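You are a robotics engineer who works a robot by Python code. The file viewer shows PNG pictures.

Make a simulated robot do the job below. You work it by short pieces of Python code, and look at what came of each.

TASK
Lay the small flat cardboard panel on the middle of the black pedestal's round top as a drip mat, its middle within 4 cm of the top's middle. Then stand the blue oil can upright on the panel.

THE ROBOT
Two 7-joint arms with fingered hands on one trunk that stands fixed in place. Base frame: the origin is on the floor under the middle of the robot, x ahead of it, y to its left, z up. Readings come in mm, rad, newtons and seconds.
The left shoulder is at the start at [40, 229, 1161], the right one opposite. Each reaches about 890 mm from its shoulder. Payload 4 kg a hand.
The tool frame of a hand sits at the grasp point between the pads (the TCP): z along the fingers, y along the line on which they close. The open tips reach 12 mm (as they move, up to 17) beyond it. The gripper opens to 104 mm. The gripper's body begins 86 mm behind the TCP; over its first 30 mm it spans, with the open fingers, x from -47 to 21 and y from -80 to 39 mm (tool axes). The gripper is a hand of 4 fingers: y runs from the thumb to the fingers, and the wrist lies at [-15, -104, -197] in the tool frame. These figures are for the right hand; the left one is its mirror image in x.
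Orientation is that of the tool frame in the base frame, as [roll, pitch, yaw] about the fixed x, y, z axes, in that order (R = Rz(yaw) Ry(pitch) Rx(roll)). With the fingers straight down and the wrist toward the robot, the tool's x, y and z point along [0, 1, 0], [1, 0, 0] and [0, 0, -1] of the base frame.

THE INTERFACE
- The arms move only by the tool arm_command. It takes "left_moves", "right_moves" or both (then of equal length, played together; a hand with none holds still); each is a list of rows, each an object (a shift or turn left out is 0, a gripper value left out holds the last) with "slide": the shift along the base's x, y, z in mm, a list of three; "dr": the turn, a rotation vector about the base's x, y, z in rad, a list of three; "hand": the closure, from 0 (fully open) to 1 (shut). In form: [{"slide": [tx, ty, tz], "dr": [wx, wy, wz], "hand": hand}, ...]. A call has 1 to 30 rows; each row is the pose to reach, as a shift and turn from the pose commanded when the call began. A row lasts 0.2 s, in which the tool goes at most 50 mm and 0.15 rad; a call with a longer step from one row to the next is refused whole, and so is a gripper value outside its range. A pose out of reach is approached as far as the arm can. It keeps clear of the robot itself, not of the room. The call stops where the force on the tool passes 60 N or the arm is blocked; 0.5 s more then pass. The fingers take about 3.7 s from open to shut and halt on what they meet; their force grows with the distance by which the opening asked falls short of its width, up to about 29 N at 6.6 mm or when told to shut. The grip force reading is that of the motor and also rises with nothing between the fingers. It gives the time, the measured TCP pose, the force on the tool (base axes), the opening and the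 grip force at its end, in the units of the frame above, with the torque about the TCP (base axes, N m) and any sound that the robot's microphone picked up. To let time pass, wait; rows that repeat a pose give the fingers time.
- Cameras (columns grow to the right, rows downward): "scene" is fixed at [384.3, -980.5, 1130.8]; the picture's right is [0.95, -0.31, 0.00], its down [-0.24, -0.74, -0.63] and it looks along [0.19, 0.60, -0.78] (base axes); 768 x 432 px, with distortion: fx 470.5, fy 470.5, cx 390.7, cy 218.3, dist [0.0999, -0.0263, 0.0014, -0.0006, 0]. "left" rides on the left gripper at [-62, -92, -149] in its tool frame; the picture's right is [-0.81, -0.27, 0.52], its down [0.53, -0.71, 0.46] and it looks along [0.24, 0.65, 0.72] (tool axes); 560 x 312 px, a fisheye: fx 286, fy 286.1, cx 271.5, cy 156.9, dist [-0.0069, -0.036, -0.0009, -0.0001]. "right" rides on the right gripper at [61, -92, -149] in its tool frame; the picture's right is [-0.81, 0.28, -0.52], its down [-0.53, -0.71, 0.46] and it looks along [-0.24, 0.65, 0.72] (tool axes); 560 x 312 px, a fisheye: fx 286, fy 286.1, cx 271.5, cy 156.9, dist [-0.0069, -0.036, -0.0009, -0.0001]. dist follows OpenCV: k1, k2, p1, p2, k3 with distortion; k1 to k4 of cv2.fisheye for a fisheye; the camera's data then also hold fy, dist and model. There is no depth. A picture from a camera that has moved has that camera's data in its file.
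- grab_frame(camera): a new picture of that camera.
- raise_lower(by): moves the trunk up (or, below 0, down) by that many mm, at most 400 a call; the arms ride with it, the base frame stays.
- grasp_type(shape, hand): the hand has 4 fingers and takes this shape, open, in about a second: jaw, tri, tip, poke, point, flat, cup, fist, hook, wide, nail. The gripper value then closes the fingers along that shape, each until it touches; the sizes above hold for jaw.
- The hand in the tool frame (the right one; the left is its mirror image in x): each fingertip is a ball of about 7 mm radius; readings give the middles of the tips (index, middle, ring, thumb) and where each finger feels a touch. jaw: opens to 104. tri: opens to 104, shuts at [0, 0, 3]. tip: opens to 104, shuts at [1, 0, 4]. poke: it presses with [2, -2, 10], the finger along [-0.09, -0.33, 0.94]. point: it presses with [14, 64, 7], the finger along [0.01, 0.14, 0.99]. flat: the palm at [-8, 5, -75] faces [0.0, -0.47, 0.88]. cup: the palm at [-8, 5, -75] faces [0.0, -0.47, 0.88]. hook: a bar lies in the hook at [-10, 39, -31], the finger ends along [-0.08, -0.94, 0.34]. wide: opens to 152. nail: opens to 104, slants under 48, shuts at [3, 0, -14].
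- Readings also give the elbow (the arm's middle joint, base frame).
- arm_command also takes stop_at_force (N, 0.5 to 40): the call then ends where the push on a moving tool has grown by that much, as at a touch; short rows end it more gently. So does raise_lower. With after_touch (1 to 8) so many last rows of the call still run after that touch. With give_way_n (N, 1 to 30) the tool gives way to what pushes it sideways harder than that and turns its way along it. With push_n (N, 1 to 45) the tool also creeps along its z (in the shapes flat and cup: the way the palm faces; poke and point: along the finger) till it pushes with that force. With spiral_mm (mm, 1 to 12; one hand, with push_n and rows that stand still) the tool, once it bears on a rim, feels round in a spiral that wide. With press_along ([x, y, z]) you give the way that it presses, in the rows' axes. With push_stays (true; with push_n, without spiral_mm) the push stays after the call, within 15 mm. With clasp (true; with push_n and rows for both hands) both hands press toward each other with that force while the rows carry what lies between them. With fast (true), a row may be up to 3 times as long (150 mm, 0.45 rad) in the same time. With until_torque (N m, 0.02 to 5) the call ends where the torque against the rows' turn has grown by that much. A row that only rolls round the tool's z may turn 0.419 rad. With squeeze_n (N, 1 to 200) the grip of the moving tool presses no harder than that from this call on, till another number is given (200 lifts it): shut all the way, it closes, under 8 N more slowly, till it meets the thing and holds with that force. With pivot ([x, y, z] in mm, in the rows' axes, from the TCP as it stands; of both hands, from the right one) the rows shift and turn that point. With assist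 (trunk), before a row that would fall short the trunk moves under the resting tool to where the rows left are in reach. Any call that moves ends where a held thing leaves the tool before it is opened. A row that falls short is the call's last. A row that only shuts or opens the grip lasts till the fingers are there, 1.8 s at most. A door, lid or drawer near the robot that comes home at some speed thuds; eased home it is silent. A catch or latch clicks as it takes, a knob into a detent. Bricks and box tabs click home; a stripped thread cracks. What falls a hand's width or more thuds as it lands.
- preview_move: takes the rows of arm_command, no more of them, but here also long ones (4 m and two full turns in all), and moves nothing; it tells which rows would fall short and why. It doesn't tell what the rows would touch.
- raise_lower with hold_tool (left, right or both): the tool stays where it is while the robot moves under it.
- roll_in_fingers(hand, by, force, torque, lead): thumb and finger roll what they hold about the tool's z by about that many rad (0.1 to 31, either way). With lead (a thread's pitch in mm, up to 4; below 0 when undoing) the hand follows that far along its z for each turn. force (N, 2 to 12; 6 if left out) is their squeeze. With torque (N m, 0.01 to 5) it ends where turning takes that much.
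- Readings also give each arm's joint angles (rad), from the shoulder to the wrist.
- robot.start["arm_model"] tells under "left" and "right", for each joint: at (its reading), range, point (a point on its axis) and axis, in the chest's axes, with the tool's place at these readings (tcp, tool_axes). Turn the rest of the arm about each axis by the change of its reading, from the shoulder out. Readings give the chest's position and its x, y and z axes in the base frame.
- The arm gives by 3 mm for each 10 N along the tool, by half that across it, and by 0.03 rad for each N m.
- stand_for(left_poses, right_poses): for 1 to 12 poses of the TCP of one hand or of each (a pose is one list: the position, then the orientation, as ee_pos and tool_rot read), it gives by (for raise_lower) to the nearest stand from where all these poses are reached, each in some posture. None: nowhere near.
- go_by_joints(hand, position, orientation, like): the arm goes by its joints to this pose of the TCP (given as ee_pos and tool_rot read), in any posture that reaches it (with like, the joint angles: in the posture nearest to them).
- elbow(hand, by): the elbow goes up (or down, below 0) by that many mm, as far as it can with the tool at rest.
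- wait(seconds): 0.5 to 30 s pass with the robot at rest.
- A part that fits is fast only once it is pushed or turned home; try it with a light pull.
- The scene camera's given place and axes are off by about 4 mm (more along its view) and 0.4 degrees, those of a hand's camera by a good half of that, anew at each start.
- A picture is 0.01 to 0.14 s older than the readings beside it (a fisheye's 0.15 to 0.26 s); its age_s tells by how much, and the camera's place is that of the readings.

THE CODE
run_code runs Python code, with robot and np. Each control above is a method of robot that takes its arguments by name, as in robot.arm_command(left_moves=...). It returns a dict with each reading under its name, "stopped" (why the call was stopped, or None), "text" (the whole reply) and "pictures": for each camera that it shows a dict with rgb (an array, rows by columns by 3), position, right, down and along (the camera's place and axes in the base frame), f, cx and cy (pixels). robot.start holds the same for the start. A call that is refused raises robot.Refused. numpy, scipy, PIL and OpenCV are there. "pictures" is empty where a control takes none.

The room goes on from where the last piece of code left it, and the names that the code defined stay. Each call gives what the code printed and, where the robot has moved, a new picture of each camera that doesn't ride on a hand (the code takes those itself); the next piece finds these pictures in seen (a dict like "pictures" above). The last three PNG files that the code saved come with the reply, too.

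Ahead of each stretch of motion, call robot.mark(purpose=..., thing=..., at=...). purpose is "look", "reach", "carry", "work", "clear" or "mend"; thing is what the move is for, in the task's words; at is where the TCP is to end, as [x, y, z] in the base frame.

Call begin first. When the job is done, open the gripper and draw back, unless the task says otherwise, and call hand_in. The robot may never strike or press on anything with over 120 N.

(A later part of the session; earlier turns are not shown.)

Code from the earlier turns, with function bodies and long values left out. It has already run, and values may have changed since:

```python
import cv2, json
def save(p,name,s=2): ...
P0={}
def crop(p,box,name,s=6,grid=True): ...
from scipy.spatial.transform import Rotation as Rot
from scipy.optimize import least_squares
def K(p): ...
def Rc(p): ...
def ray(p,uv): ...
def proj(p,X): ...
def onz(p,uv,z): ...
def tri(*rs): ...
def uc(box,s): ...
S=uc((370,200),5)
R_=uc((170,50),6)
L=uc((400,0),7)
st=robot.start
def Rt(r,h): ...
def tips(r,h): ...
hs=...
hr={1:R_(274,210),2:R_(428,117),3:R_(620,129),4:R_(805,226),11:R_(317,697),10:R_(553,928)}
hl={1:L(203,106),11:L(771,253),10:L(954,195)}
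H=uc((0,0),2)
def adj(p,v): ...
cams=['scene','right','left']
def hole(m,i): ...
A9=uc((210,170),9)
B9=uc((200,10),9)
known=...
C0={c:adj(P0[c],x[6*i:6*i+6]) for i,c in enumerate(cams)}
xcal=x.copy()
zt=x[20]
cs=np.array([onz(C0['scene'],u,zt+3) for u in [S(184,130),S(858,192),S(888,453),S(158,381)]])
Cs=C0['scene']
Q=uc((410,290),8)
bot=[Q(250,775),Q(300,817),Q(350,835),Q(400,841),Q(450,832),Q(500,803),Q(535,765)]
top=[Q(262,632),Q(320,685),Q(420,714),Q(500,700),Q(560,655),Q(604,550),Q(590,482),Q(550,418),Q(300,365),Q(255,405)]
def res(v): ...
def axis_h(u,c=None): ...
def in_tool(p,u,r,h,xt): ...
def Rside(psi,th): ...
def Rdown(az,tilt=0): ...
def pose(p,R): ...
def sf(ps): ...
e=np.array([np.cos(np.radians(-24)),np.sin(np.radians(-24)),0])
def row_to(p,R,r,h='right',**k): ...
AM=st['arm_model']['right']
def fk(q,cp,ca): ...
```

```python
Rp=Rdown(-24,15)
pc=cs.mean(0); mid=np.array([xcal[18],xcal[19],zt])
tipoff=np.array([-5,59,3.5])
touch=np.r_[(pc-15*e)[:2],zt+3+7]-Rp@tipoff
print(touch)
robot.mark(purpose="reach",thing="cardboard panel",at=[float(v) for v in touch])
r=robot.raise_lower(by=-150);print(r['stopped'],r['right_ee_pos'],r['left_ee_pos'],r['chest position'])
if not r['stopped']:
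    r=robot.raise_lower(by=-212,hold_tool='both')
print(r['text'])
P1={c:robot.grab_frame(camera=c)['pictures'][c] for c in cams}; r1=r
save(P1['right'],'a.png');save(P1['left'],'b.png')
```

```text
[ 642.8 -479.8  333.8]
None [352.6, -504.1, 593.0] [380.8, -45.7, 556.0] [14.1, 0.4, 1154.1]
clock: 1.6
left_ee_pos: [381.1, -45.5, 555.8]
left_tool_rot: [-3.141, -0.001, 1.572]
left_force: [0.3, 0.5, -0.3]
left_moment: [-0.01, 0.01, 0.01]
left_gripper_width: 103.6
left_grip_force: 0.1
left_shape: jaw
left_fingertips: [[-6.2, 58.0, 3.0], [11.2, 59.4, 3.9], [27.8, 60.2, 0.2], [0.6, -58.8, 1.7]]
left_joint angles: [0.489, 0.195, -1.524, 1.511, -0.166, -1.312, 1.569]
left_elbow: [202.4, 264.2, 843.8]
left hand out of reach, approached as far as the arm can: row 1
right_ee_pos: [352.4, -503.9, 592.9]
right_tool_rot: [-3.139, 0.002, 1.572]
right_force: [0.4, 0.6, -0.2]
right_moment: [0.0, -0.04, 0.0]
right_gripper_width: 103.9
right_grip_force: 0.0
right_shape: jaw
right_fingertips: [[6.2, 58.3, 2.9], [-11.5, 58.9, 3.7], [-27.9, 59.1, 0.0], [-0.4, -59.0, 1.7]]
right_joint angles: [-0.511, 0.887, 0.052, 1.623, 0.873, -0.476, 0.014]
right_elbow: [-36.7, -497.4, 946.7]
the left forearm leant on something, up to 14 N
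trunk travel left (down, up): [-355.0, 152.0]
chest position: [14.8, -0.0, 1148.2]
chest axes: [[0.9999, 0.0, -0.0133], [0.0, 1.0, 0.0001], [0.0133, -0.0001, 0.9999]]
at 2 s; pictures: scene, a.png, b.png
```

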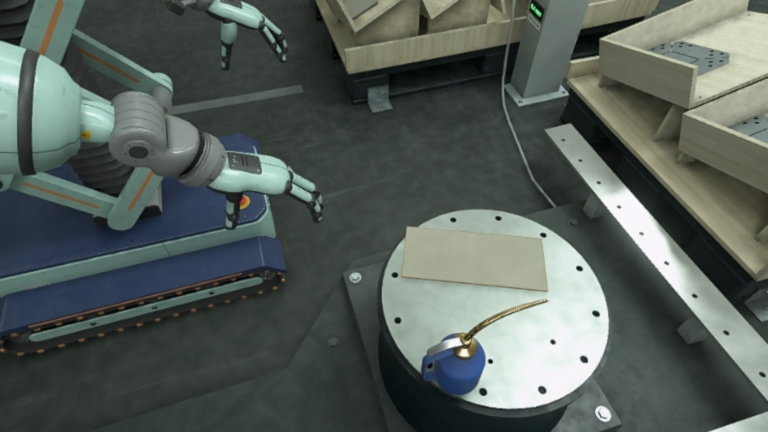

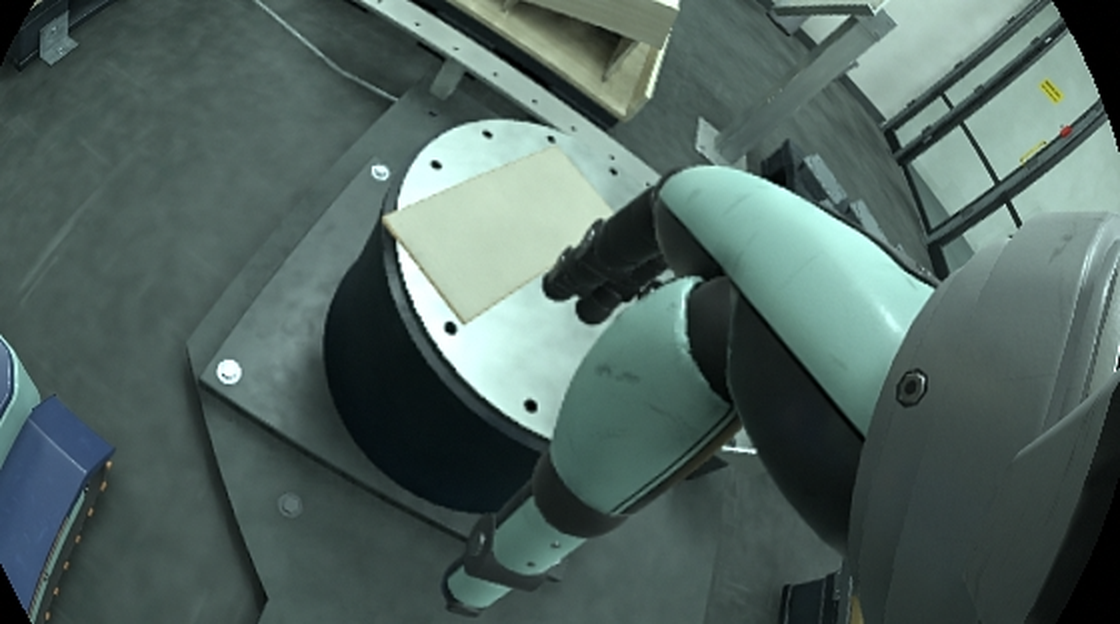

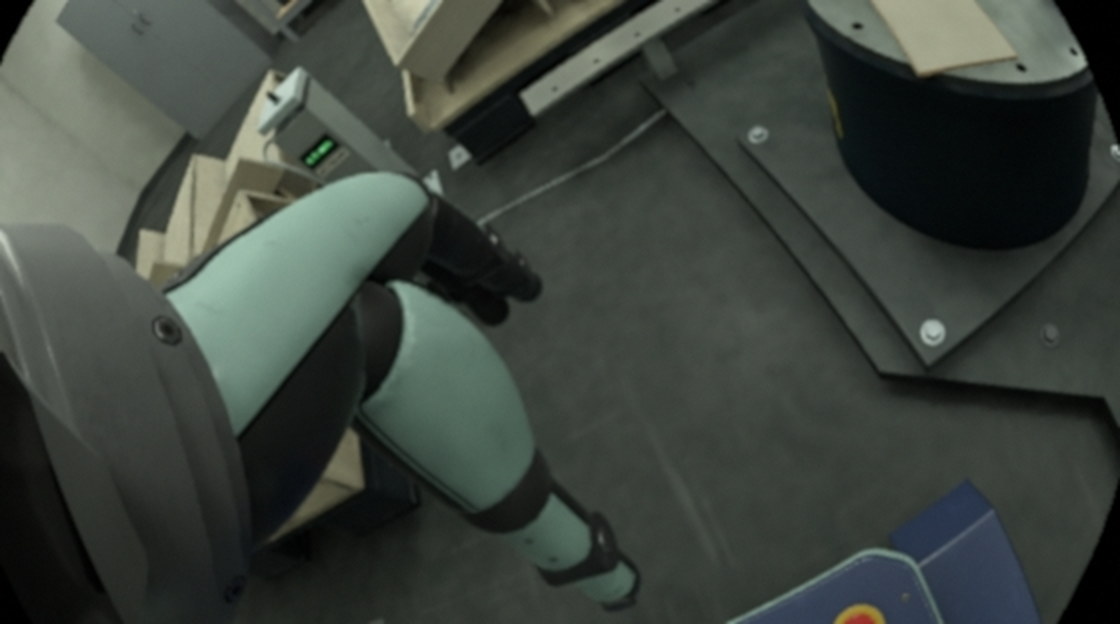

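```python
for nm,u in [('knee',(160,82)),('low',(122,218)),('up',(66,28))]:
    print(nm,[onz(Cs,u,z) for z in (300,400,500,600,700,800)])
print('pallet foot',onz(Cs,(353,103),0),onz(Cs,(505,73),0),onz(Cs,(318,20),0))
print('pallet rim',[onz(Cs,(345,50),z) for z in (150,200,250,300)])
for d in [[0,150,0],[20,300,40],[20,380,60],[0,450,60]]:
    print(robot.preview_move(left_moves=[dict(slide=[v*k/4 for v in d]) for k in range(1,5)])['text'])
crop(P1['scene'],(0,0,300,240),'a.png',4)
crop(P1['left'],(0,0,280,312),'b.png',3)
crop(P1['scene'],(290,0,560,130),'c.png',4)
```

```text
knee [array([114.5, 335.3, 300. ]), array([146.7, 177.3, 400. ]), array([178.9,  19.3, 500. ]), array([ 211.1, -138.7,  600. ]), array([ 243.3, -296.7,  700. ]), array([ 275.5, -454.7,  800. ])]
low [array([  25.1, -159.5,  300. ]), array([  68.1, -257.9,  400. ]), array([ 111.1, -356.4,  500. ]), array([ 154. , -454.8,  600. ]), array([ 197. , -553.3,  700. ]), array([ 240. , -651.7,  800. ])]
up [array([-146. ,  698.5,  300. ]), array([-82.4, 496.8, 400. ]), array([-18.9, 295.1, 500. ]), array([ 44.7,  93.4, 600. ]), array([ 108.2, -108.3,  700. ]), array([ 171.8, -310. ,  800. ])]
pallet foot [698.5 472.4   0. ] [1334.2  469.1    0. ] [ 701.9 1095.7    0. ]
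pallet rim [array([709. , 588.2, 150. ]), array([692.3, 508.4, 200. ]), array([675.6, 428.6, 250. ]), array([659. , 348.8, 300. ])]
every row is in reach
left fingertips at the last pose, as now bent (base frame): [[437.0, 98.0, 553.0], [438.0, 115.0, 552.0], [439.0, 132.0, 556.0], [320.0, 104.0, 554.0]]
every row is in reach
left fingertips at the last pose, as now bent (base frame): [[457.0, 248.0, 593.0], [458.0, 265.0, 592.0], [459.0, 282.0, 596.0], [340.0, 254.0, 594.0]]
every row is in reach
left fingertips at the last pose, as now bent (base frame): [[457.0, 328.0, 613.0], [458.0, 345.0, 612.0], [459.0, 362.0, 616.0], [340.0, 334.0, 614.0]]
every row is in reach
left fingertips at the last pose, as now bent (base frame): [[437.0, 398.0, 613.0], [438.0, 415.0, 612.0], [439.0, 432.0, 616.0], [320.0, 404.0, 614.0]]
at 2 s; pictures: scene, a.png, b.png, c.png
```

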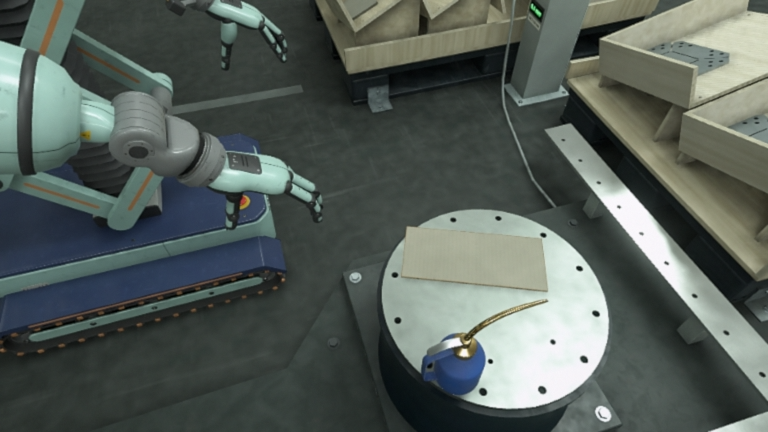

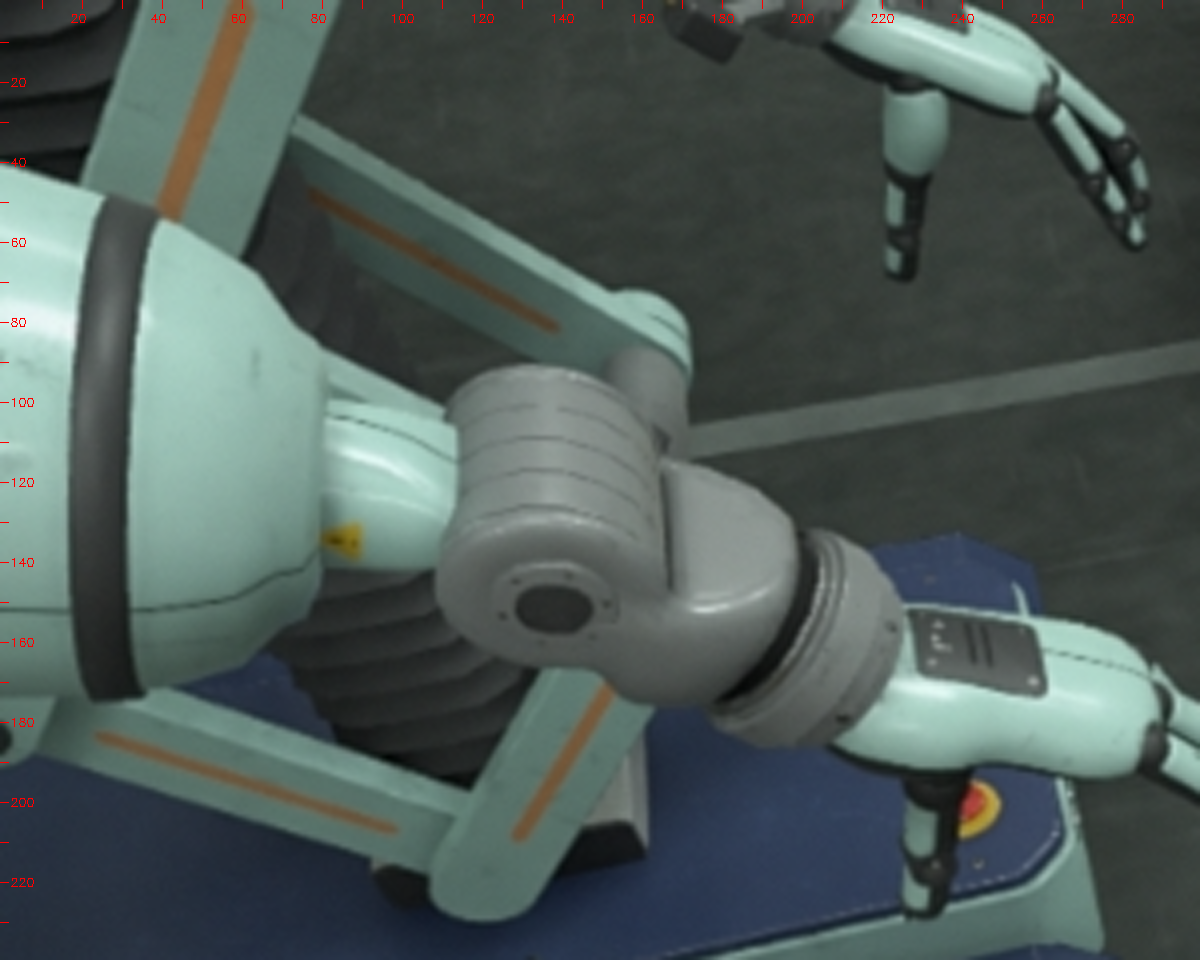

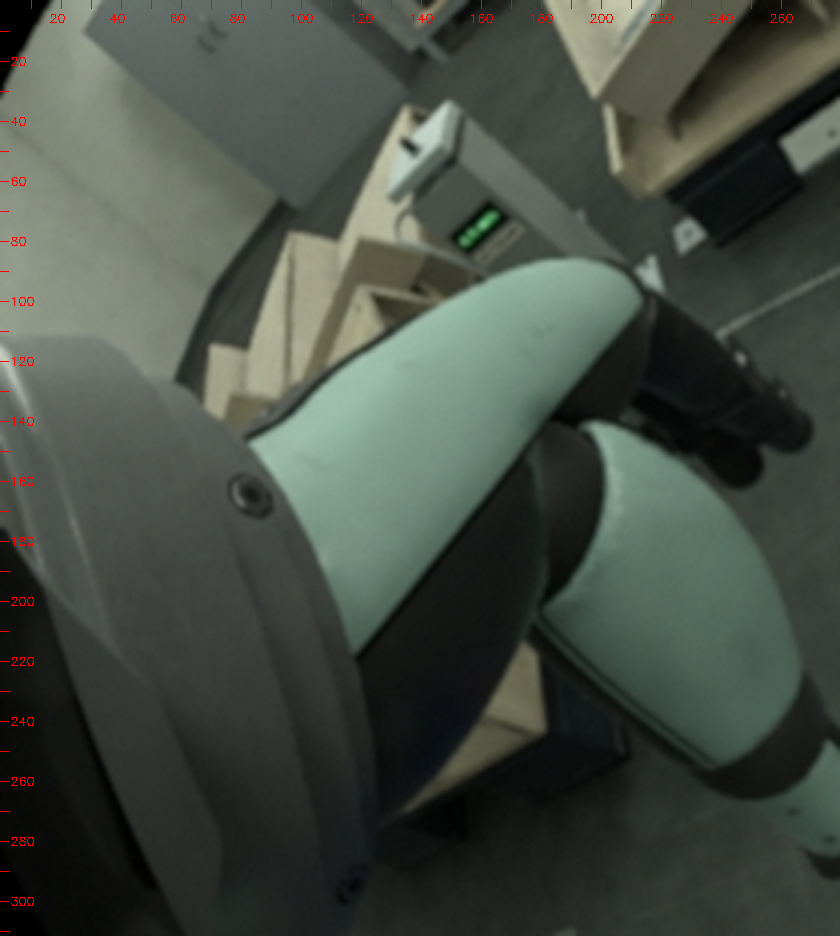

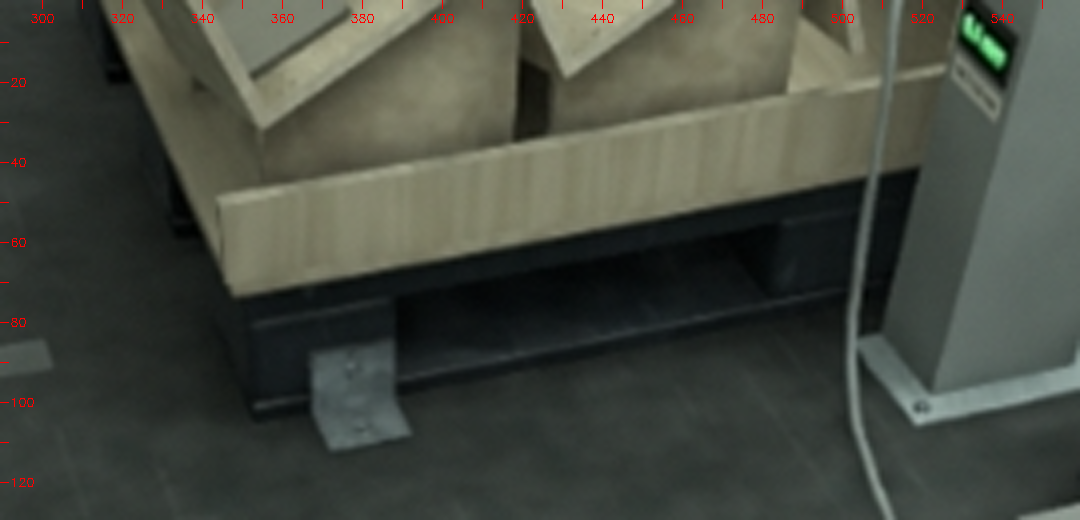

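```python
from scipy.special import comb
def bez(ps,s):
    ps=np.array(ps,float);n=len(ps)-1;s=np.atleast_1d(s)
    return sum(comb(n,i)*((1-s)**(n-i)*s**i)[:,None]*ps[i] for i in range(n+1))
def ease(n,a=.25):
    t=(np.arange(n)+.5)/n;v=np.minimum(1,np.minimum(t,1-t)/a);return np.cumsum(v)/v.sum()
def path(r,h,ctrl,R=None,rot=(0,1),vmax=45,wmax=.14,nmin=2):
    p0=np.array(r[h+'_ee_pos']);w=np.zeros(3) if R is None else Rot.from_matrix(R@Rt(r,h).T).as_rotvec()
    ss=np.linspace(0,1,400);P=bez([p0]+list(ctrl),ss)-p0
    f=np.clip((ss-rot[0])/(rot[1]-rot[0]),0,1);f=.5*f+.5*f*f*(3-2*f);W=f[:,None]*w
    c=np.r_[0,np.cumsum(np.maximum(np.linalg.norm(np.diff(P,axis=0),axis=1)/vmax,np.linalg.norm(np.diff(W,axis=0),axis=1)/wmax)+1e-9)]
    n=max(nmin,int(np.ceil(c[-1])))
    while True:
        u=ease(n,min(.4,2.5/n))*c[-1]
        if np.diff(np.r_[0,u]).max()<=1: break
        n+=1
    return [dict(slide=[float(np.interp(k,c,P[:,j])) for j in range(3)],dr=[float(np.interp(k,c,W[:,j])) for j in range(3)]) for k in u]
rows=path(r,'left',[[440,0,600],[440,330,640]])
pv=robot.preview_move(left_moves=rows);print(len(rows),pv['text'])
if pv['text'].startswith('every'):
    robot.mark(purpose="mend",thing="left arm out of the way of the trunk's lift",at=[440,330,640])
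    r=robot.arm_command(left_moves=rows);print(r['text'])
```

```text
12 every row is in reach
left fingertips at the last pose, as now bent (base frame): [[496.0, 323.0, 637.0], [497.0, 340.0, 636.0], [498.0, 357.0, 640.0], [379.0, 329.0, 638.0]]
clock: 5.1
left_ee_pos: [437.9, 329.6, 640.7]
left_tool_rot: [-3.141, -0.001, 1.572]
left_force: [0.7, 0.4, -0.2]
left_moment: [0.03, -0.02, -0.01]
left_gripper_width: 103.7
left_grip_force: 0.2
left_shape: jaw
left_fingertips: [[-6.2, 58.0, 3.0], [11.2, 59.4, 3.9], [27.8, 60.2, 0.2], [0.6, -58.8, 1.7]]
left_joint angles: [0.604, 1.162, -1.395, 1.904, 0.159, -0.75, 1.384]
left_elbow: [136.4, 532.4, 1018.1]
right_ee_pos: [352.7, -504.0, 593.0]
right_tool_rot: [-3.141, 0.002, 1.572]
right_force: [-0.2, 0.7, -0.5]
right_moment: [0.0, 0.0, -0.01]
right_gripper_width: 103.9
right_grip_force: 0.1
right_shape: jaw
right_fingertips: [[6.2, 58.3, 2.9], [-11.5, 58.9, 3.7], [-27.9, 59.1, 0.0], [-0.4, -59.0, 1.7]]
right_joint angles: [-0.511, 0.887, 0.052, 1.623, 0.873, -0.476, 0.014]
right_elbow: [-38.3, -495.6, 947.6]
left joints allow a turn about the tool's z of: [0.698, -2.443]
the left forearm leant on something, up to 8 N
trunk travel left (down, up): [-355.0, 152.0]
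chest position: [14.7, 0.1, 1147.9]
chest axes: [[0.9999, 0.0, -0.0131], [0.0, 1.0, 0.0], [0.0131, 0.0, 0.9999]]
at 5 s; pictures: scene
```

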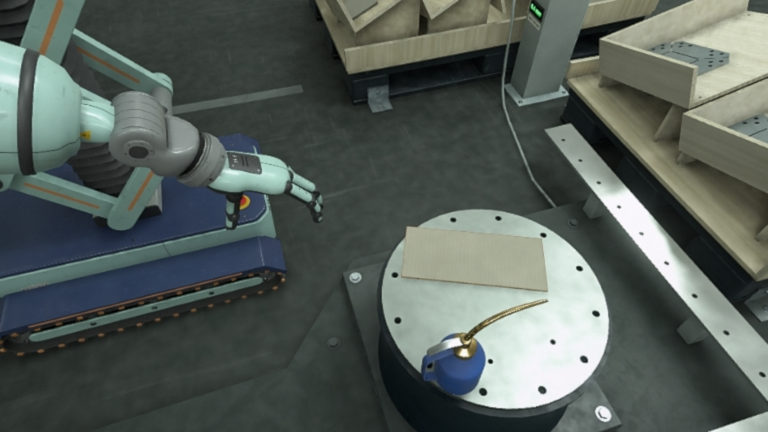

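```python
g=robot.grab_frame(camera='left');save(g['pictures']['left'],'a.png');print(g['text'])
```

```text
taken
at 5 s; pictures: a.png
```

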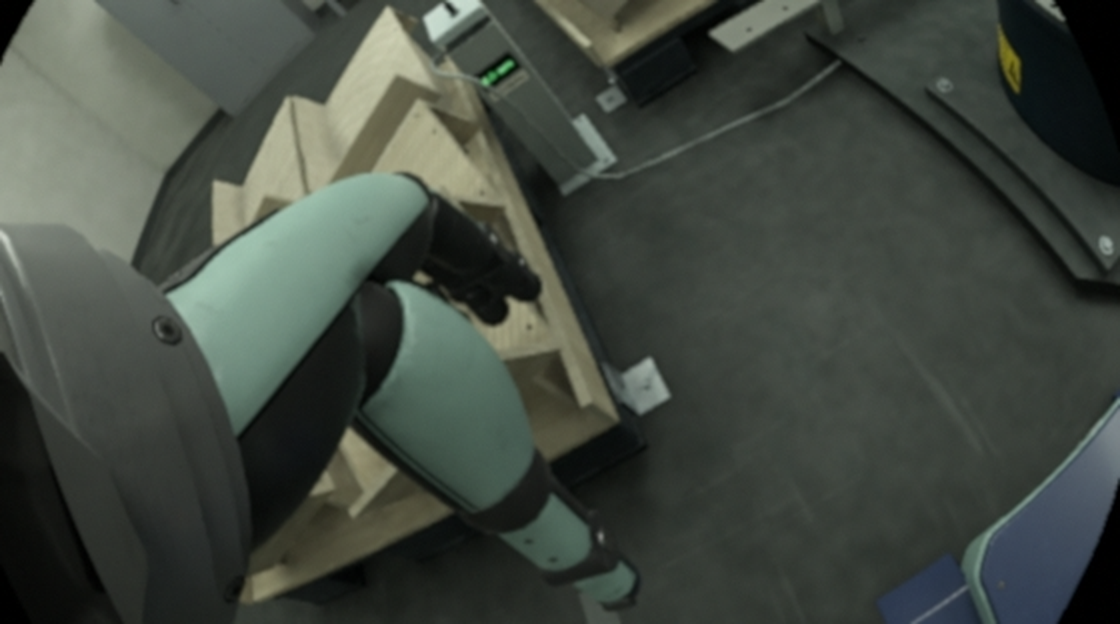

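```python
def brief(r,h='right'):
    other='left_' if h=='right' else 'right_'
    print('stopped:',r['stopped']);print('\n'.join(l for l in r['text'].split('\n') if not l.startswith(other) and not l.startswith('chest axes')))
robot.mark(purpose="reach",thing="cardboard panel",at=[float(v) for v in touch])
r=robot.raise_lower(by=-150);brief(r)
if not r['stopped'] and r['chest position'][2]<1010 and 'leant' not in r['text']:
    r=robot.raise_lower(by=-200,hold_tool='right');brief(r)
P2={c:robot.grab_frame(camera=c)['pictures'][c] for c in ['scene','right']}; r2=r
save(P2['right'],'a.png')
```

```text
stopped: None
clock: 7.5
right_ee_pos: [353.9, -503.9, 444.6]
right_tool_rot: [-3.141, 0.002, 1.572]
right_force: [0.6, 0.0, -0.4]
right_moment: [-0.02, 0.01, -0.01]
right_gripper_width: 103.9
right_grip_force: 0.1
right_shape: jaw
right_fingertips: [[6.2, 58.3, 2.9], [-11.5, 58.9, 3.7], [-27.9, 59.1, 0.0], [-0.4, -59.0, 1.7]]
right_joint angles: [-0.499, 0.887, 0.044, 1.614, 0.876, -0.476, 0.01]
right_elbow: [-38.9, -496.4, 798.0]
trunk travel left (down, up): [-205.0, 302.0]
chest position: [12.9, 1.0, 1000.7]
stopped: None
clock: 10.9
right_ee_pos: [353.6, -503.6, 444.9]
right_tool_rot: [-3.141, 0.002, 1.57]
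right_force: [-0.6, 0.7, -0.2]
right_moment: [0.0, 0.03, 0.02]
right_gripper_width: 103.9
right_grip_force: 0.1
right_shape: jaw
right_fingertips: [[6.2, 58.3, 2.9], [-11.5, 58.9, 3.7], [-27.9, 59.1, 0.0], [-0.4, -59.0, 1.7]]
right_joint angles: [-0.881, 1.004, 0.686, 2.091, 1.03, -0.867, 0.162]
right_elbow: [-78.9, -527.4, 673.6]
trunk travel left (down, up): [-5.0, 502.0]
chest position: [11.4, 0.6, 800.8]
at 11 s; pictures: scene, a.png
```

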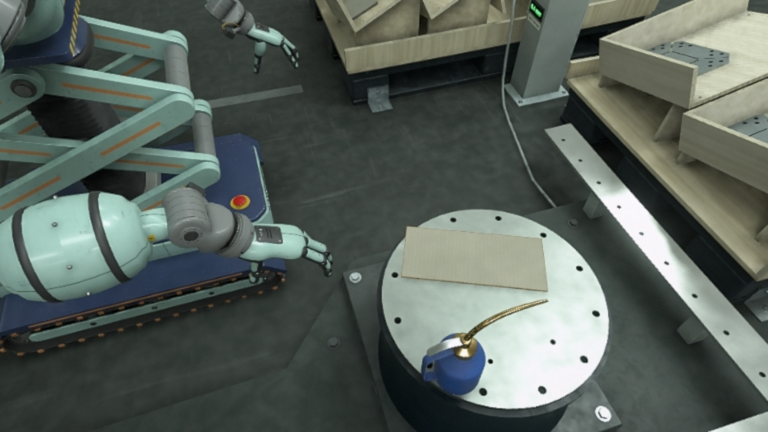

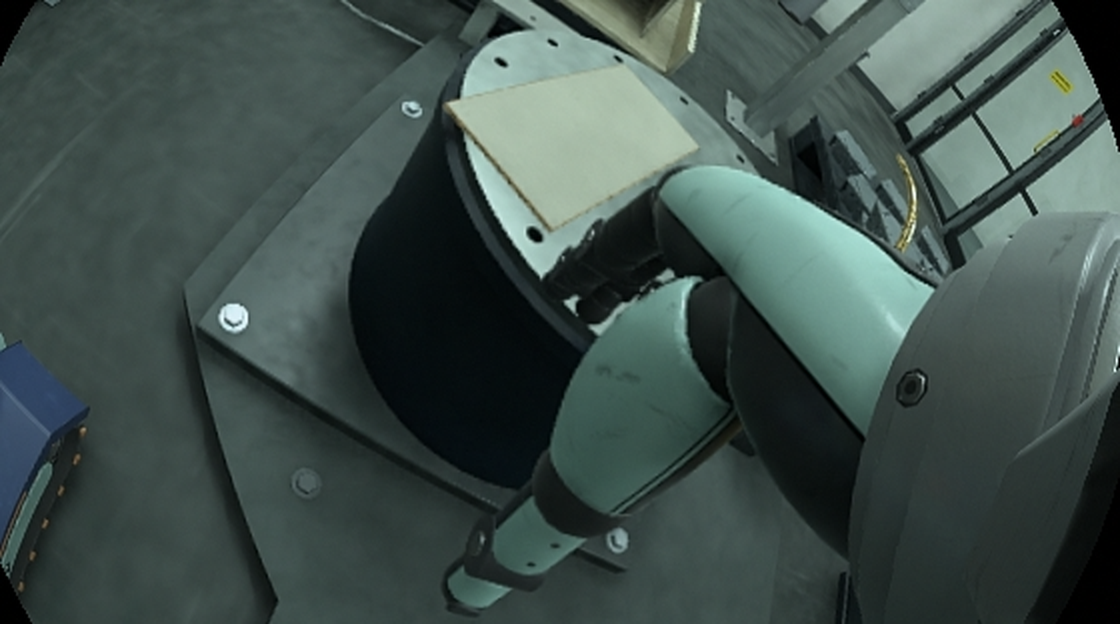

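```python
Rp=Rdown(-24,2)
touch=np.r_[(pc-80*e)[:2],353.]
rows=path(r,'right',[touch+[-30,0,85],touch+[0,0,12]],Rp,rot=(0,.85))
for i,w in enumerate(rows): w['hand']=float(min(.45,.45*(i+1)/8))
pv=robot.preview_move(right_moves=rows+[row_to(touch+[0,-86,0],Rp,r)]);print(len(rows),pv['text'])
if pv['text'].startswith('every'):
    robot.mark(purpose="reach",thing="cardboard panel",at=[float(v) for v in touch])
    r=robot.arm_command(right_moves=rows);brief(r);print(tips(r,'right'))
    P3={c:robot.grab_frame(camera=c)['pictures'][c] for c in ['scene','right']}; r3=r
    save(P3['right'],'a.png')
```

```text
10 every row is in reach
right fingertips at the last pose, as now bent (base frame): [[688.0, -585.0, 352.0], [682.0, -601.0, 351.0], [675.0, -617.0, 355.0], [578.0, -543.0, 348.0]]
stopped: None
clock: 14.2
right_ee_pos: [631.2, -481.5, 362.8]
right_tool_rot: [3.106, 0.004, 1.153]
right_force: [0.1, -1.3, 0.8]
right_moment: [-0.03, -0.03, -0.02]
right_gripper_width: 57.8
right_grip_force: 0.0
right_shape: jaw
right_fingertips: [[6.2, 35.1, 4.6], [-11.1, 35.0, 4.5], [-28.1, 35.7, 0.8], [-0.2, -37.1, 2.2]]
right_joint angles: [0.518, 0.689, -0.356, 1.223, 0.422, -0.984, 0.555]
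right_elbow: [200.1, -440.2, 576.7]
right joints allow a turn about the tool's z of: [1.396, -1.047]
trunk travel left (down, up): [-5.0, 502.0]
chest position: [11.7, 0.6, 800.4]
[[ 665.9 -490.1  359.4]
 [ 658.8 -505.9  359.6]
 [ 652.4 -521.7  363.4]
 [ 597.3 -466.7  359.3]]
at 14 s; pictures: scene, a.png
```

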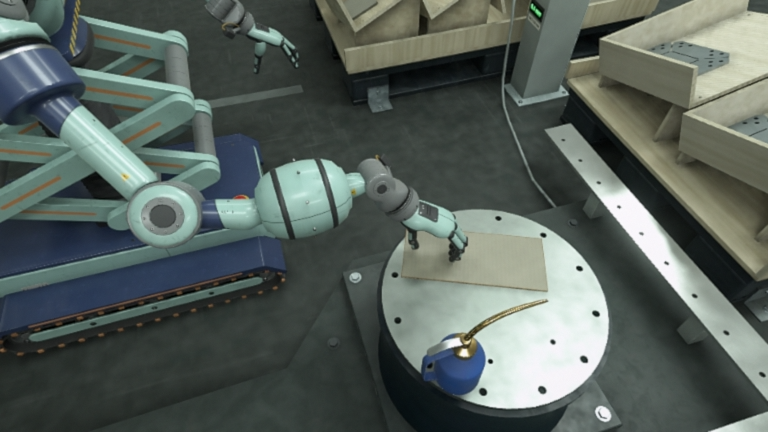

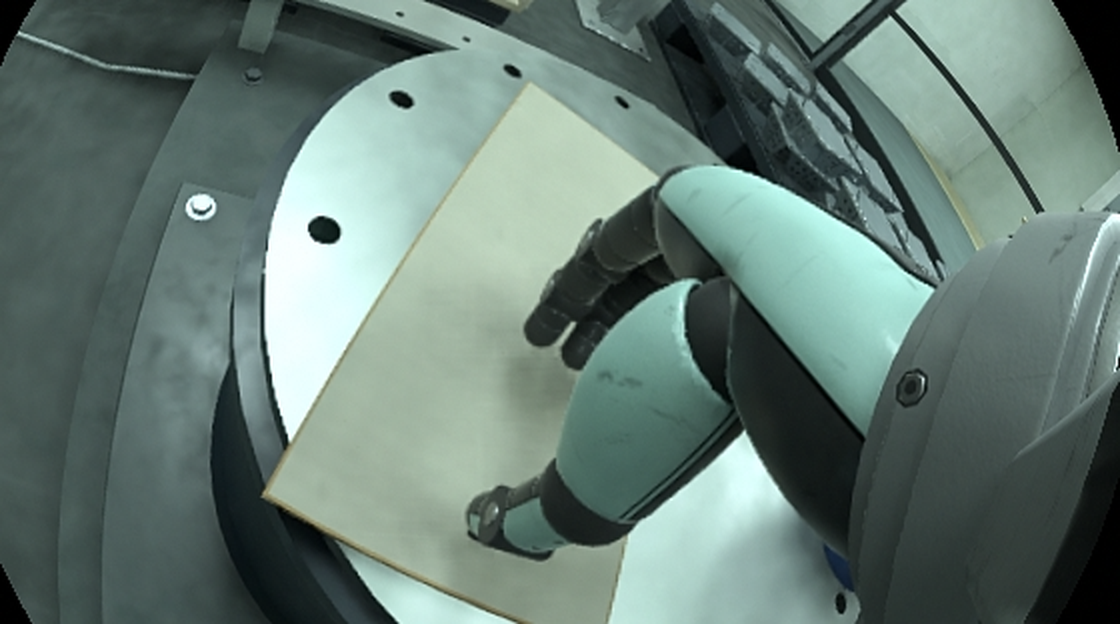

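```python
r=robot.arm_command(right_moves=[dict(slide=[0,0,-z]) for z in (4,8,11,13,15,17,19,21)],stop_at_force=2.5);brief(r);print(tips(r,'right'))
```

```text
stopped: stopped in row 5 (right hand): the force on the tool changed by as much as was asked; the commanded pose now lies on the row's line, as far along as the tool got
clock: 15.6
right_ee_pos: [632.8, -482.1, 353.4]
right_tool_rot: [3.106, 0.004, 1.153]
right_force: [-0.3, -0.3, 0.7]
right_moment: [0.04, 0.0, -0.03]
right_gripper_width: 57.9
right_grip_force: 0.0
right_shape: jaw
right_fingertips: [[6.2, 35.1, 4.6], [-11.1, 35.0, 4.5], [-28.1, 35.7, 0.8], [-0.2, -37.1, 2.2]]
right_touch: [-, -, -, [4.0, -41.2, 11.8]]
right_joint angles: [0.522, 0.677, -0.361, 1.192, 0.415, -0.96, 0.548]
right_elbow: [201.3, -434.8, 576.7]
right joints allow a turn about the tool's z of: [1.396, -1.047]
trunk travel left (down, up): [-5.0, 502.0]
chest position: [11.6, 0.7, 800.4]
stopped in row 5 (right hand): the force on the tool changed by as much as was asked; the commanded pose now lies on the row's line, as far along as the tool got
[[ 667.5 -490.7  350. ]
 [ 660.4 -506.5  350.2]
 [ 654.  -522.3  354. ]
 [ 598.9 -467.3  349.9]]
at 16 s; pictures: scene
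```

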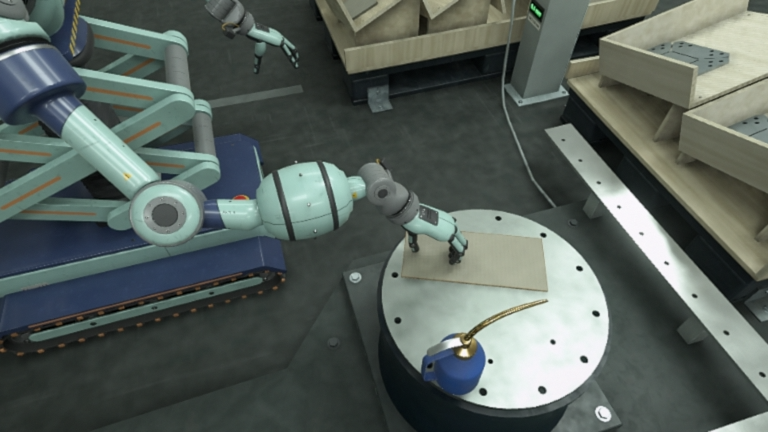

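```python
d=np.r_[(mid-pc)[:2],0];ax=Rt(r,'right')[:,0];print(d)
robot.mark(purpose="carry",thing="cardboard panel",at=[float(v) for v in np.array(r['right_ee_pos'])+d])
w=[float(v) for v in ax*.05]
rows=[dict(slide=[0,0,-1],dr=[v*.6 for v in w]),dict(slide=[0,0,-2],dr=w)]+[dict(slide=[float(d[0]*s),float(d[1]*s),-2],dr=w) for s in ease(13,.3)]
r=robot.arm_command(right_moves=rows,push_n=5,press_along=[0,0,-1]);brief(r)
P4={c:robot.grab_frame(camera=c)['pictures'][c] for c in ['scene','right']}; r4=r
save(P4['right'],'a.png');crop(P4['scene'],(370,200,620,420),'b.png',5)
```

```text
[ -0.6 -86.1   0. ]
stopped: None
clock: 19.0
right_ee_pos: [630.8, -566.8, 349.5]
right_tool_rot: [-3.126, 0.002, 1.155]
right_force: [-0.2, 0.0, -0.4]
right_moment: [-0.01, 0.0, -0.02]
right_gripper_width: 57.7
right_grip_force: 0.0
right_shape: jaw
right_fingertips: [[6.2, 35.1, 4.6], [-11.1, 35.0, 4.5], [-28.1, 35.7, 0.8], [-0.2, -37.1, 2.2]]
right_joint angles: [0.656, 0.709, -0.337, 0.855, 0.627, -0.852, 0.232]
right_elbow: [226.1, -442.4, 605.6]
right joints allow a turn about the tool's z of: [1.047, -0.349]
trunk travel left (down, up): [-5.0, 502.0]
chest position: [11.7, 0.5, 800.3]
at 19 s; pictures: scene, a.png, b.png
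```

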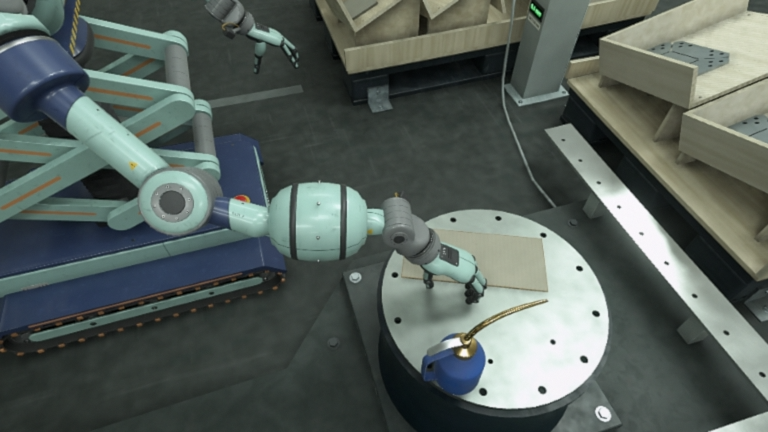

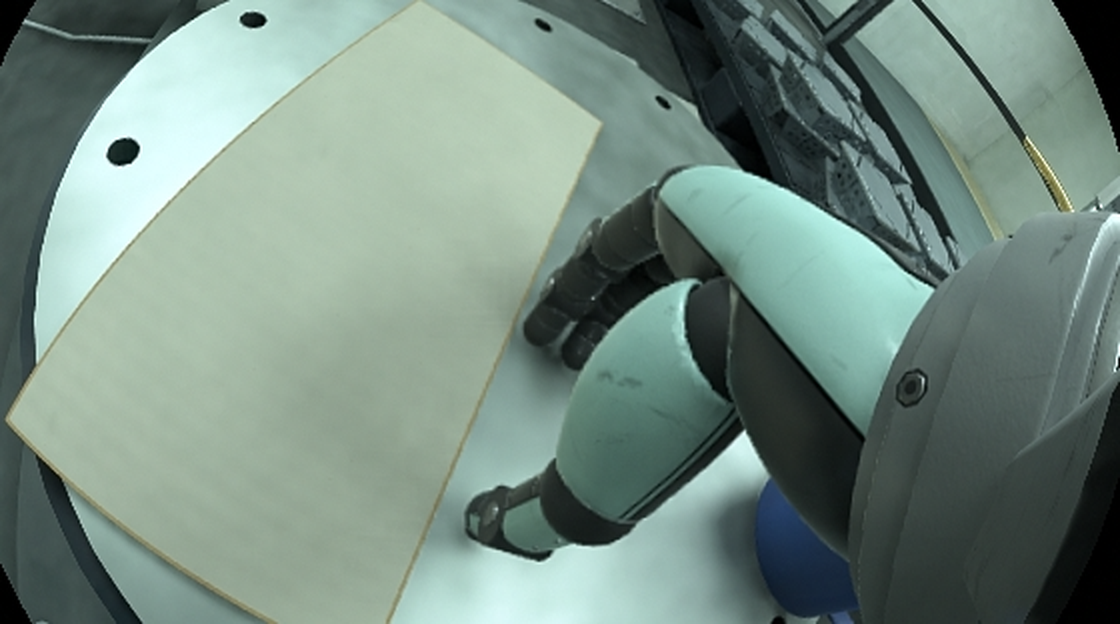

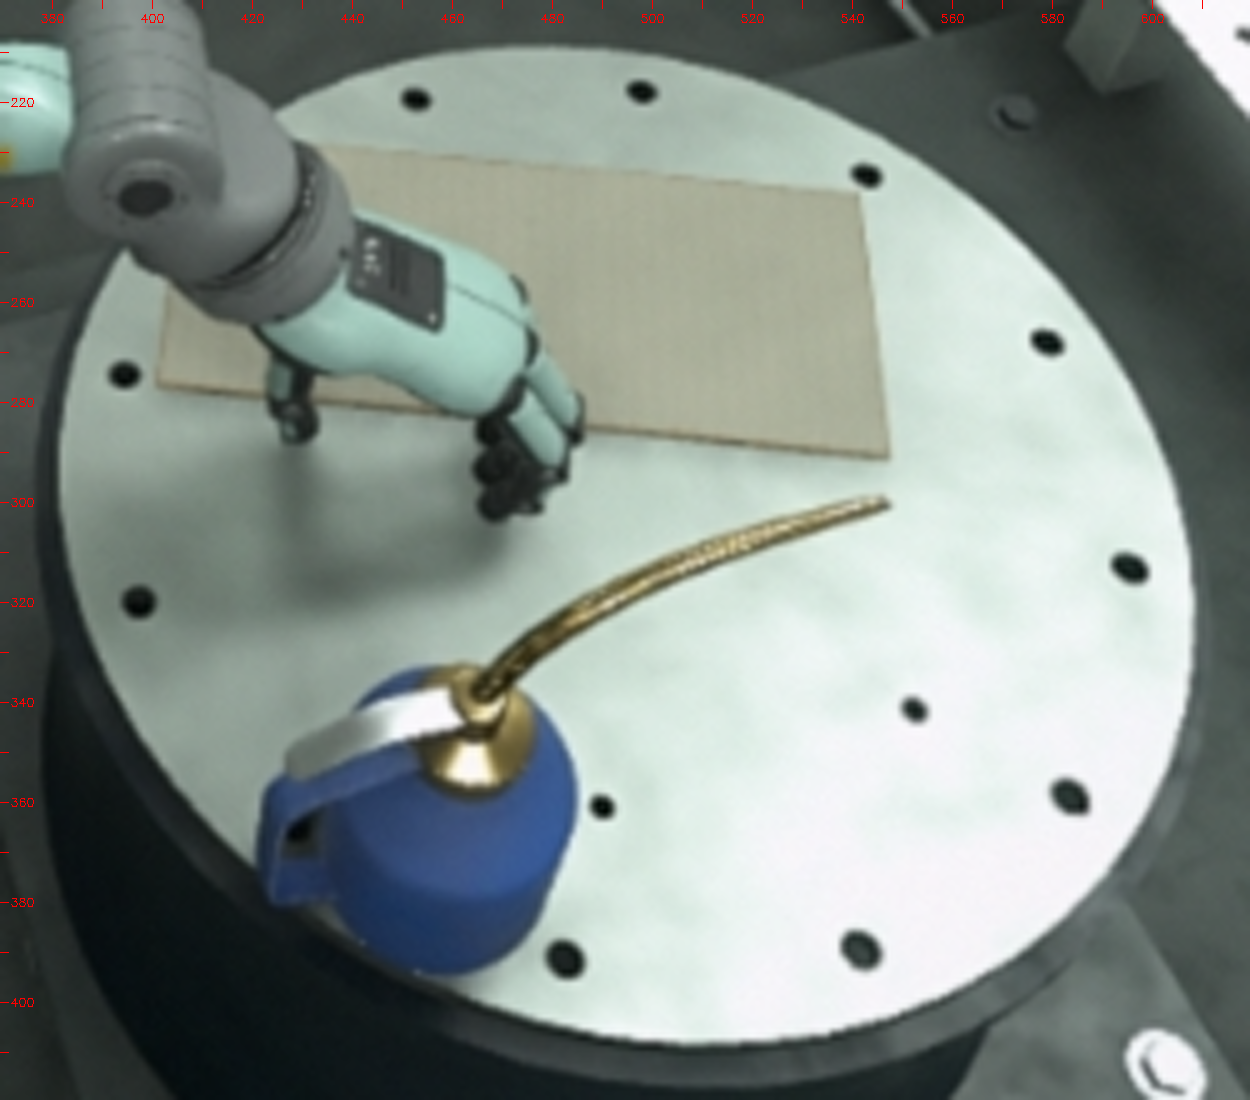

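```python
def blob(p,uv,rad):
    g=p['rgb'].astype(float).mean(2);u,v=int(round(uv[0])),int(round(uv[1]))
    y0,x0=max(0,v-rad),max(0,u-rad);w=g[y0:v+rad+1,x0:u+rad+1];th=(np.median(w)+w.min())/2
    m=np.clip(th+10-w,0,20);n,lab=cv2.connectedComponents((m>0).astype('uint8'));m*=lab==lab[v-y0,u-x0]
    yy,xx=np.indices(w.shape);return (x0+(xx*m).sum()/m.sum(),y0+(yy*m).sum()/m.sum())
def adjc(p,v):
    R0=Rc(p);q=dict(p);R=R0@Rot.from_rotvec(v[3:]).as_matrix()
    q['position']=np.array(p['position'])+R0@v[:3];q['right'],q['down'],q['along']=R.T;return q
views=[(0,P0['scene'],hs,{'A':S(184,130),'B':S(858,192),'C':S(888,453),'D':S(158,381),'b1':H(709,554),'b2':H(666,685),'b4':S(1014,113),'tip':Q(1100,85)}),
(1,P0['right'],hr,{'A':R_(113,370),'B':R_(637,148),'D':R_(359,682),'b1':H(227,374),'b2':H(288,506),'b3':R_(113,227),'b4':R_(272,47)}),
(2,P0['left'],hl,{'A':L(413,281),'D':L(760,213),'b1':H(932,334),'b2':H(1049,336),'b3':H(759,137)}),
(1,P2['right'],{1:H(501,62),2:H(552,42),3:H(618,59),4:H(683,99),5:H(740,158),11:H(535,234)},{'A':H(446,104),'B':H(622,65),'C':H(698,147),'D':H(553,226),'b1':H(233,317),'b2':H(306,483),'b3':H(412,107),'tip':H(899,154)}),
(1,P3['right'],{1:H(324,230),2:H(401,99),3:H(512,70),4:H(622,102)},{'A':H(264,494),'B':H(529,82),'b3':H(201,206),'b4':H(253,75)}),
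(1,P4['right'],{1:H(123,151),2:H(253,19),4:H(542,24),5:H(663,102)},{'A':H(7,418),'C':H(602,122),'tip':H(1027,139)})]
for c,p,hh,ff in views[3:]:
    for i in hh:
        b=blob(p,hh[i],12 if i==1 else 7)
        if np.hypot(*(np.array(b)-hh[i]))<1: hh[i]=b
names=['A','B','C','D','b1','b2','b3','b4','tip']
def res(x):
    m=x[18:23];r=[]
    for k,(c,p,hh,ff) in enumerate(views):
        ex=x[50+6*k:56+6*k];C=adjc(p,x[6*c:6*c+6]+ex);r+=list(ex[:3]/.7)+list(ex[3:]/.002)
        for i,u in hh.items(): r+=list((proj(C,hole(m,i))[0]-u)/.35)
        for n,u in ff.items(): j=names.index(n);r+=list((proj(C,x[23+3*j:26+3*j])[0]-u)/.7)
    for c,X,u,s in known: i=cams.index(c);r+=list((proj(adjc(P0[c],x[6*i:6*i+6]),X)[0]-u)/s)
    for i,(sp,sr) in enumerate([(4,.006),(2.5,.005),(2.5,.005)]):
        r+=list(x[6*i:6*i+3]/sp)+list(x[6*i+3:6*i+6]/sr)
    r.append((x[[25,28,31,34]].mean()-340.2)/.7)
    return np.array(r)
x0=np.r_[np.zeros(18),xcal[18:23],np.concatenate([tri(*[ray(p,ff[n]) for c,p,hh,ff in views if n in ff])[0] for n in names]),np.zeros(36)]
so=least_squares(res,x0,x_scale='jac');xc=so.x;print(so.cost,len(so.fun),xc[18:22]);print(xc[:18].reshape(3,6)*[1,1,1,57.3,57.3,57.3]);print(dict(zip(names,xc[23:50].reshape(-1,3))))
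SC=lambda p:adjc(p,xc[:6]+xc[50:56]); RC=lambda p:adjc(p,xc[6:12])
Cs=SC(P0['scene']);zt=xc[20];mid=xc[18:21].copy();cs=xc[23:35].reshape(4,3);pc=cs.mean(0);print(pc)
def rescan(v): return [np.linalg.norm(onz(Cs,u,zt+1)[:2]-v[:2])-v[2] for u in bot]+[np.linalg.norm(onz(Cs,u,zt+v[3])[:2]-v[:2])-v[2] for u in top]
can=least_squares(rescan,[600,-740,40,80]).x;print(can)
crop(P4['right'],(0,190,150,312),'a.png',7);crop(P4['right'],(360,220,450,312),'b.png',9)
```

```text
18.58581144153865 205 [ 704.4 -599.4  336.9  187.8]
[[-4.1 -2.6  4.5  0.1 -0.  -0.1]
 [ 1.   2.7 -0.8 -0.2  0.1  0.1]
 [-2.1  2.3 -1.3 -0.1  0.1  0.1]]
{'A': array([ 602.6, -401.2,  339.5]), 'B': array([ 857.3, -515. ,  339.7]), 'C': array([ 806. , -627.9,  341. ]), 'D': array([ 552.9, -513.8,  341.5]), 'b1': array([ 493.9, -324.5,   75.3]), 'b2': array([ 399.2, -468.9,   47.7]), 'b3': array([ 906.8, -325.5,   76.8]), 'b4': array([1145.4, -321.5,   49.7]), 'tip': array([ 702.1, -720. ,  519.2])}
[ 704.7 -514.5  340.4]
[ 581.7 -719.5   37.7   70. ]
at 19 s; pictures: a.png, b.png
```

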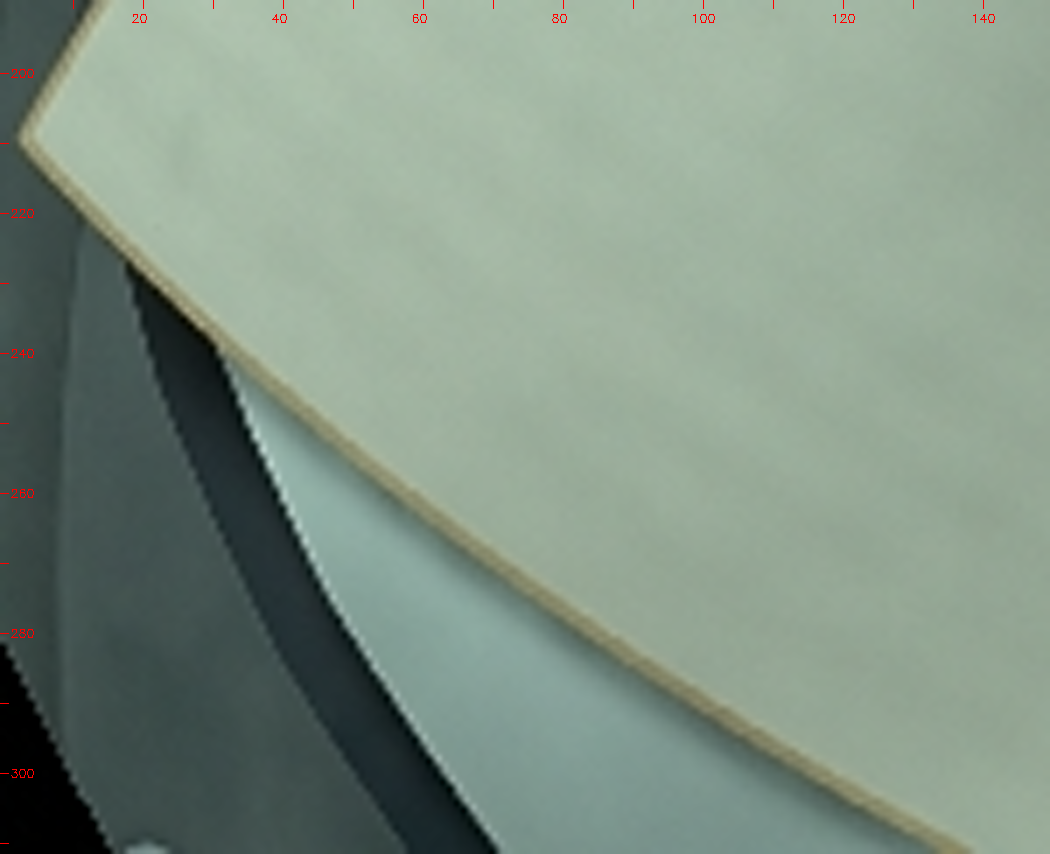

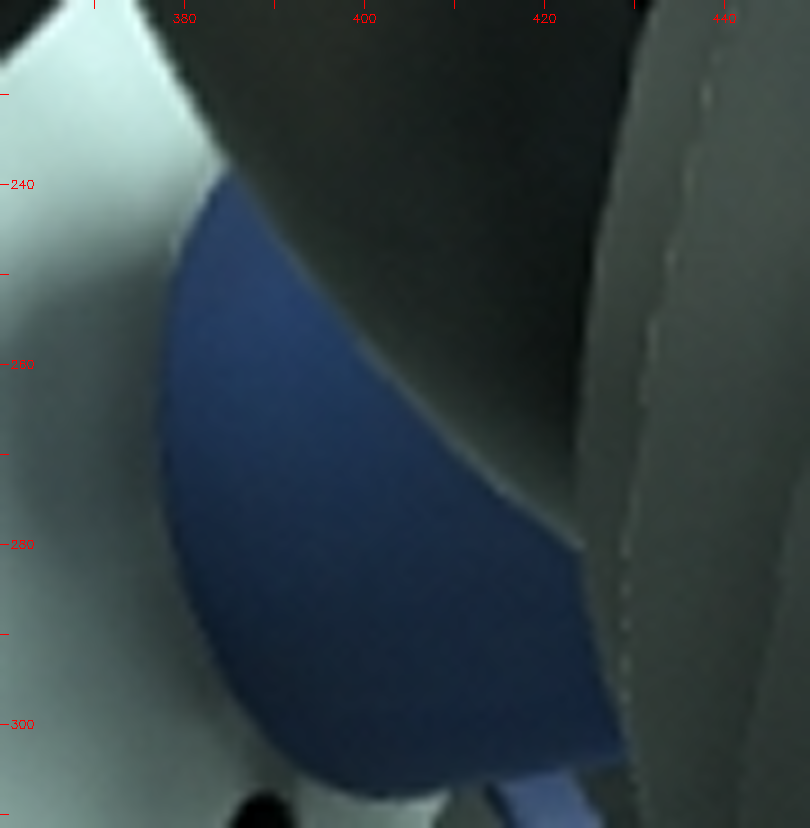

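```python
e=(cs[1]-cs[0]+cs[2]-cs[3]);e[2]=0;e/=np.linalg.norm(e);nn=np.array([-e[1],e[0],0])
hw=((cs[0]+cs[1])/2-pc)@nn
Rq=Rdown(-33,0)@Rot.from_rotvec([0,np.radians(28),0]).as_matrix()
ring=np.array([-27.9,59.1,0]);edge=pc+hw*nn-25*e
tip0=edge+6*nn+np.array([0,9,0]);tip0[2]=zt+7
T0=tip0-Rq@ring;dpush=np.r_[(mid-pc)[:2],0]+[0,-9,0]
print(hw,tip0,T0,dpush,(np.array(st['right_fingertips'])@Rq.T+T0))
p=np.array(r['right_ee_pos'])
rows=path(r,'right',[p+[0,5,45],T0+[0,-5,45],T0+[0,0,9]],Rq,rot=(.08,.9),vmax=35,wmax=.11)
for i,w in enumerate(rows): w['hand']=float(max(0,.45-.45*i/7))
pv=robot.preview_move(right_moves=rows+[row_to(T0,Rq,r),row_to(T0+dpush,Rq,r)]);print(len(rows),pv['text'])
if pv['text'].startswith('every'):
    robot.mark(purpose="mend",thing="cardboard panel",at=[float(v) for v in T0])
    r=robot.arm_command(right_moves=rows);print(r['stopped'],tips(r,'right'))
    if not r['stopped']:
        dd=tip0-tips(r,'right')[2]
        r=robot.arm_command(right_moves=[dict(slide=[float(dd[0]),float(dd[1]),float(z)]) for z in np.r_[dd[2]*.35,dd[2]*.65,dd[2]+np.array([1.5,0,-1.5,-3,-4.5])]],stop_at_force=2)
    brief(r);print(tips(r,'right'))
    P5={c:robot.grab_frame(camera=c)['pictures'][c] for c in ['scene','right']}; r5=r
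    save(P5['right'],'a.png');crop(P5['scene'],(370,160,570,310),'b.png',6)
```

```text
61.79284200245529 [ 709.6 -433.4  343.9] [ 673.5 -380.5  357. ] [ -0.3 -94.    0. ] [[ 726.1 -406.6  357.4]
 [ 718.3 -419.7  348.4]
 [ 709.6 -433.4  343.9]
 [ 624.3 -348.   355.3]]
9 every row is in reach
right fingertips at the last pose, as now bent (base frame): [[708.0, -489.0, 357.0], [700.0, -502.0, 349.0], [690.0, -516.0, 344.0], [643.0, -454.0, 355.0]]
None [[ 726.3 -408.2  367.4]
 [ 719.5 -419.3  357.7]
 [ 710.2 -434.1  352.8]
 [ 624.9 -348.1  365. ]]
stopped: stopped in row 7 (right hand): the force on the tool changed by as much as was asked; the commanded pose now lies on the row's line, as far along as the tool got
clock: 23.5
right_ee_pos: [672.0, -380.5, 357.9]
right_tool_rot: [-3.139, -0.489, 0.991]
right_force: [-0.2, 0.8, -0.4]
right_moment: [0.0, 0.0, -0.01]
right_gripper_width: 94.0
right_grip_force: 0.1
right_shape: jaw
right_fingertips: [[6.2, 58.6, 3.3], [-10.6, 59.0, 4.2], [-27.4, 59.7, 0.2], [-0.3, -59.2, 1.7]]
right_joint angles: [0.471, 0.506, -0.192, 1.194, 0.541, -0.82, 0.721]
right_elbow: [205.4, -391.9, 544.2]
right joints allow a turn about the tool's z of: [1.396, -1.047]
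trunk travel left (down, up): [-5.0, 502.0]
chest position: [11.6, 0.6, 800.4]
stopped in row 7 (right hand): the force on the tool changed by as much as was asked; the commanded pose now lies on the row's line, as far along as the tool got
[[ 724.9 -406.7  357.8]
 [ 717.3 -418.9  349.1]
 [ 708.8 -433.3  344.7]
 [ 622.7 -347.7  356.4]]
at 25 s; pictures: scene, a.png, b.png
```

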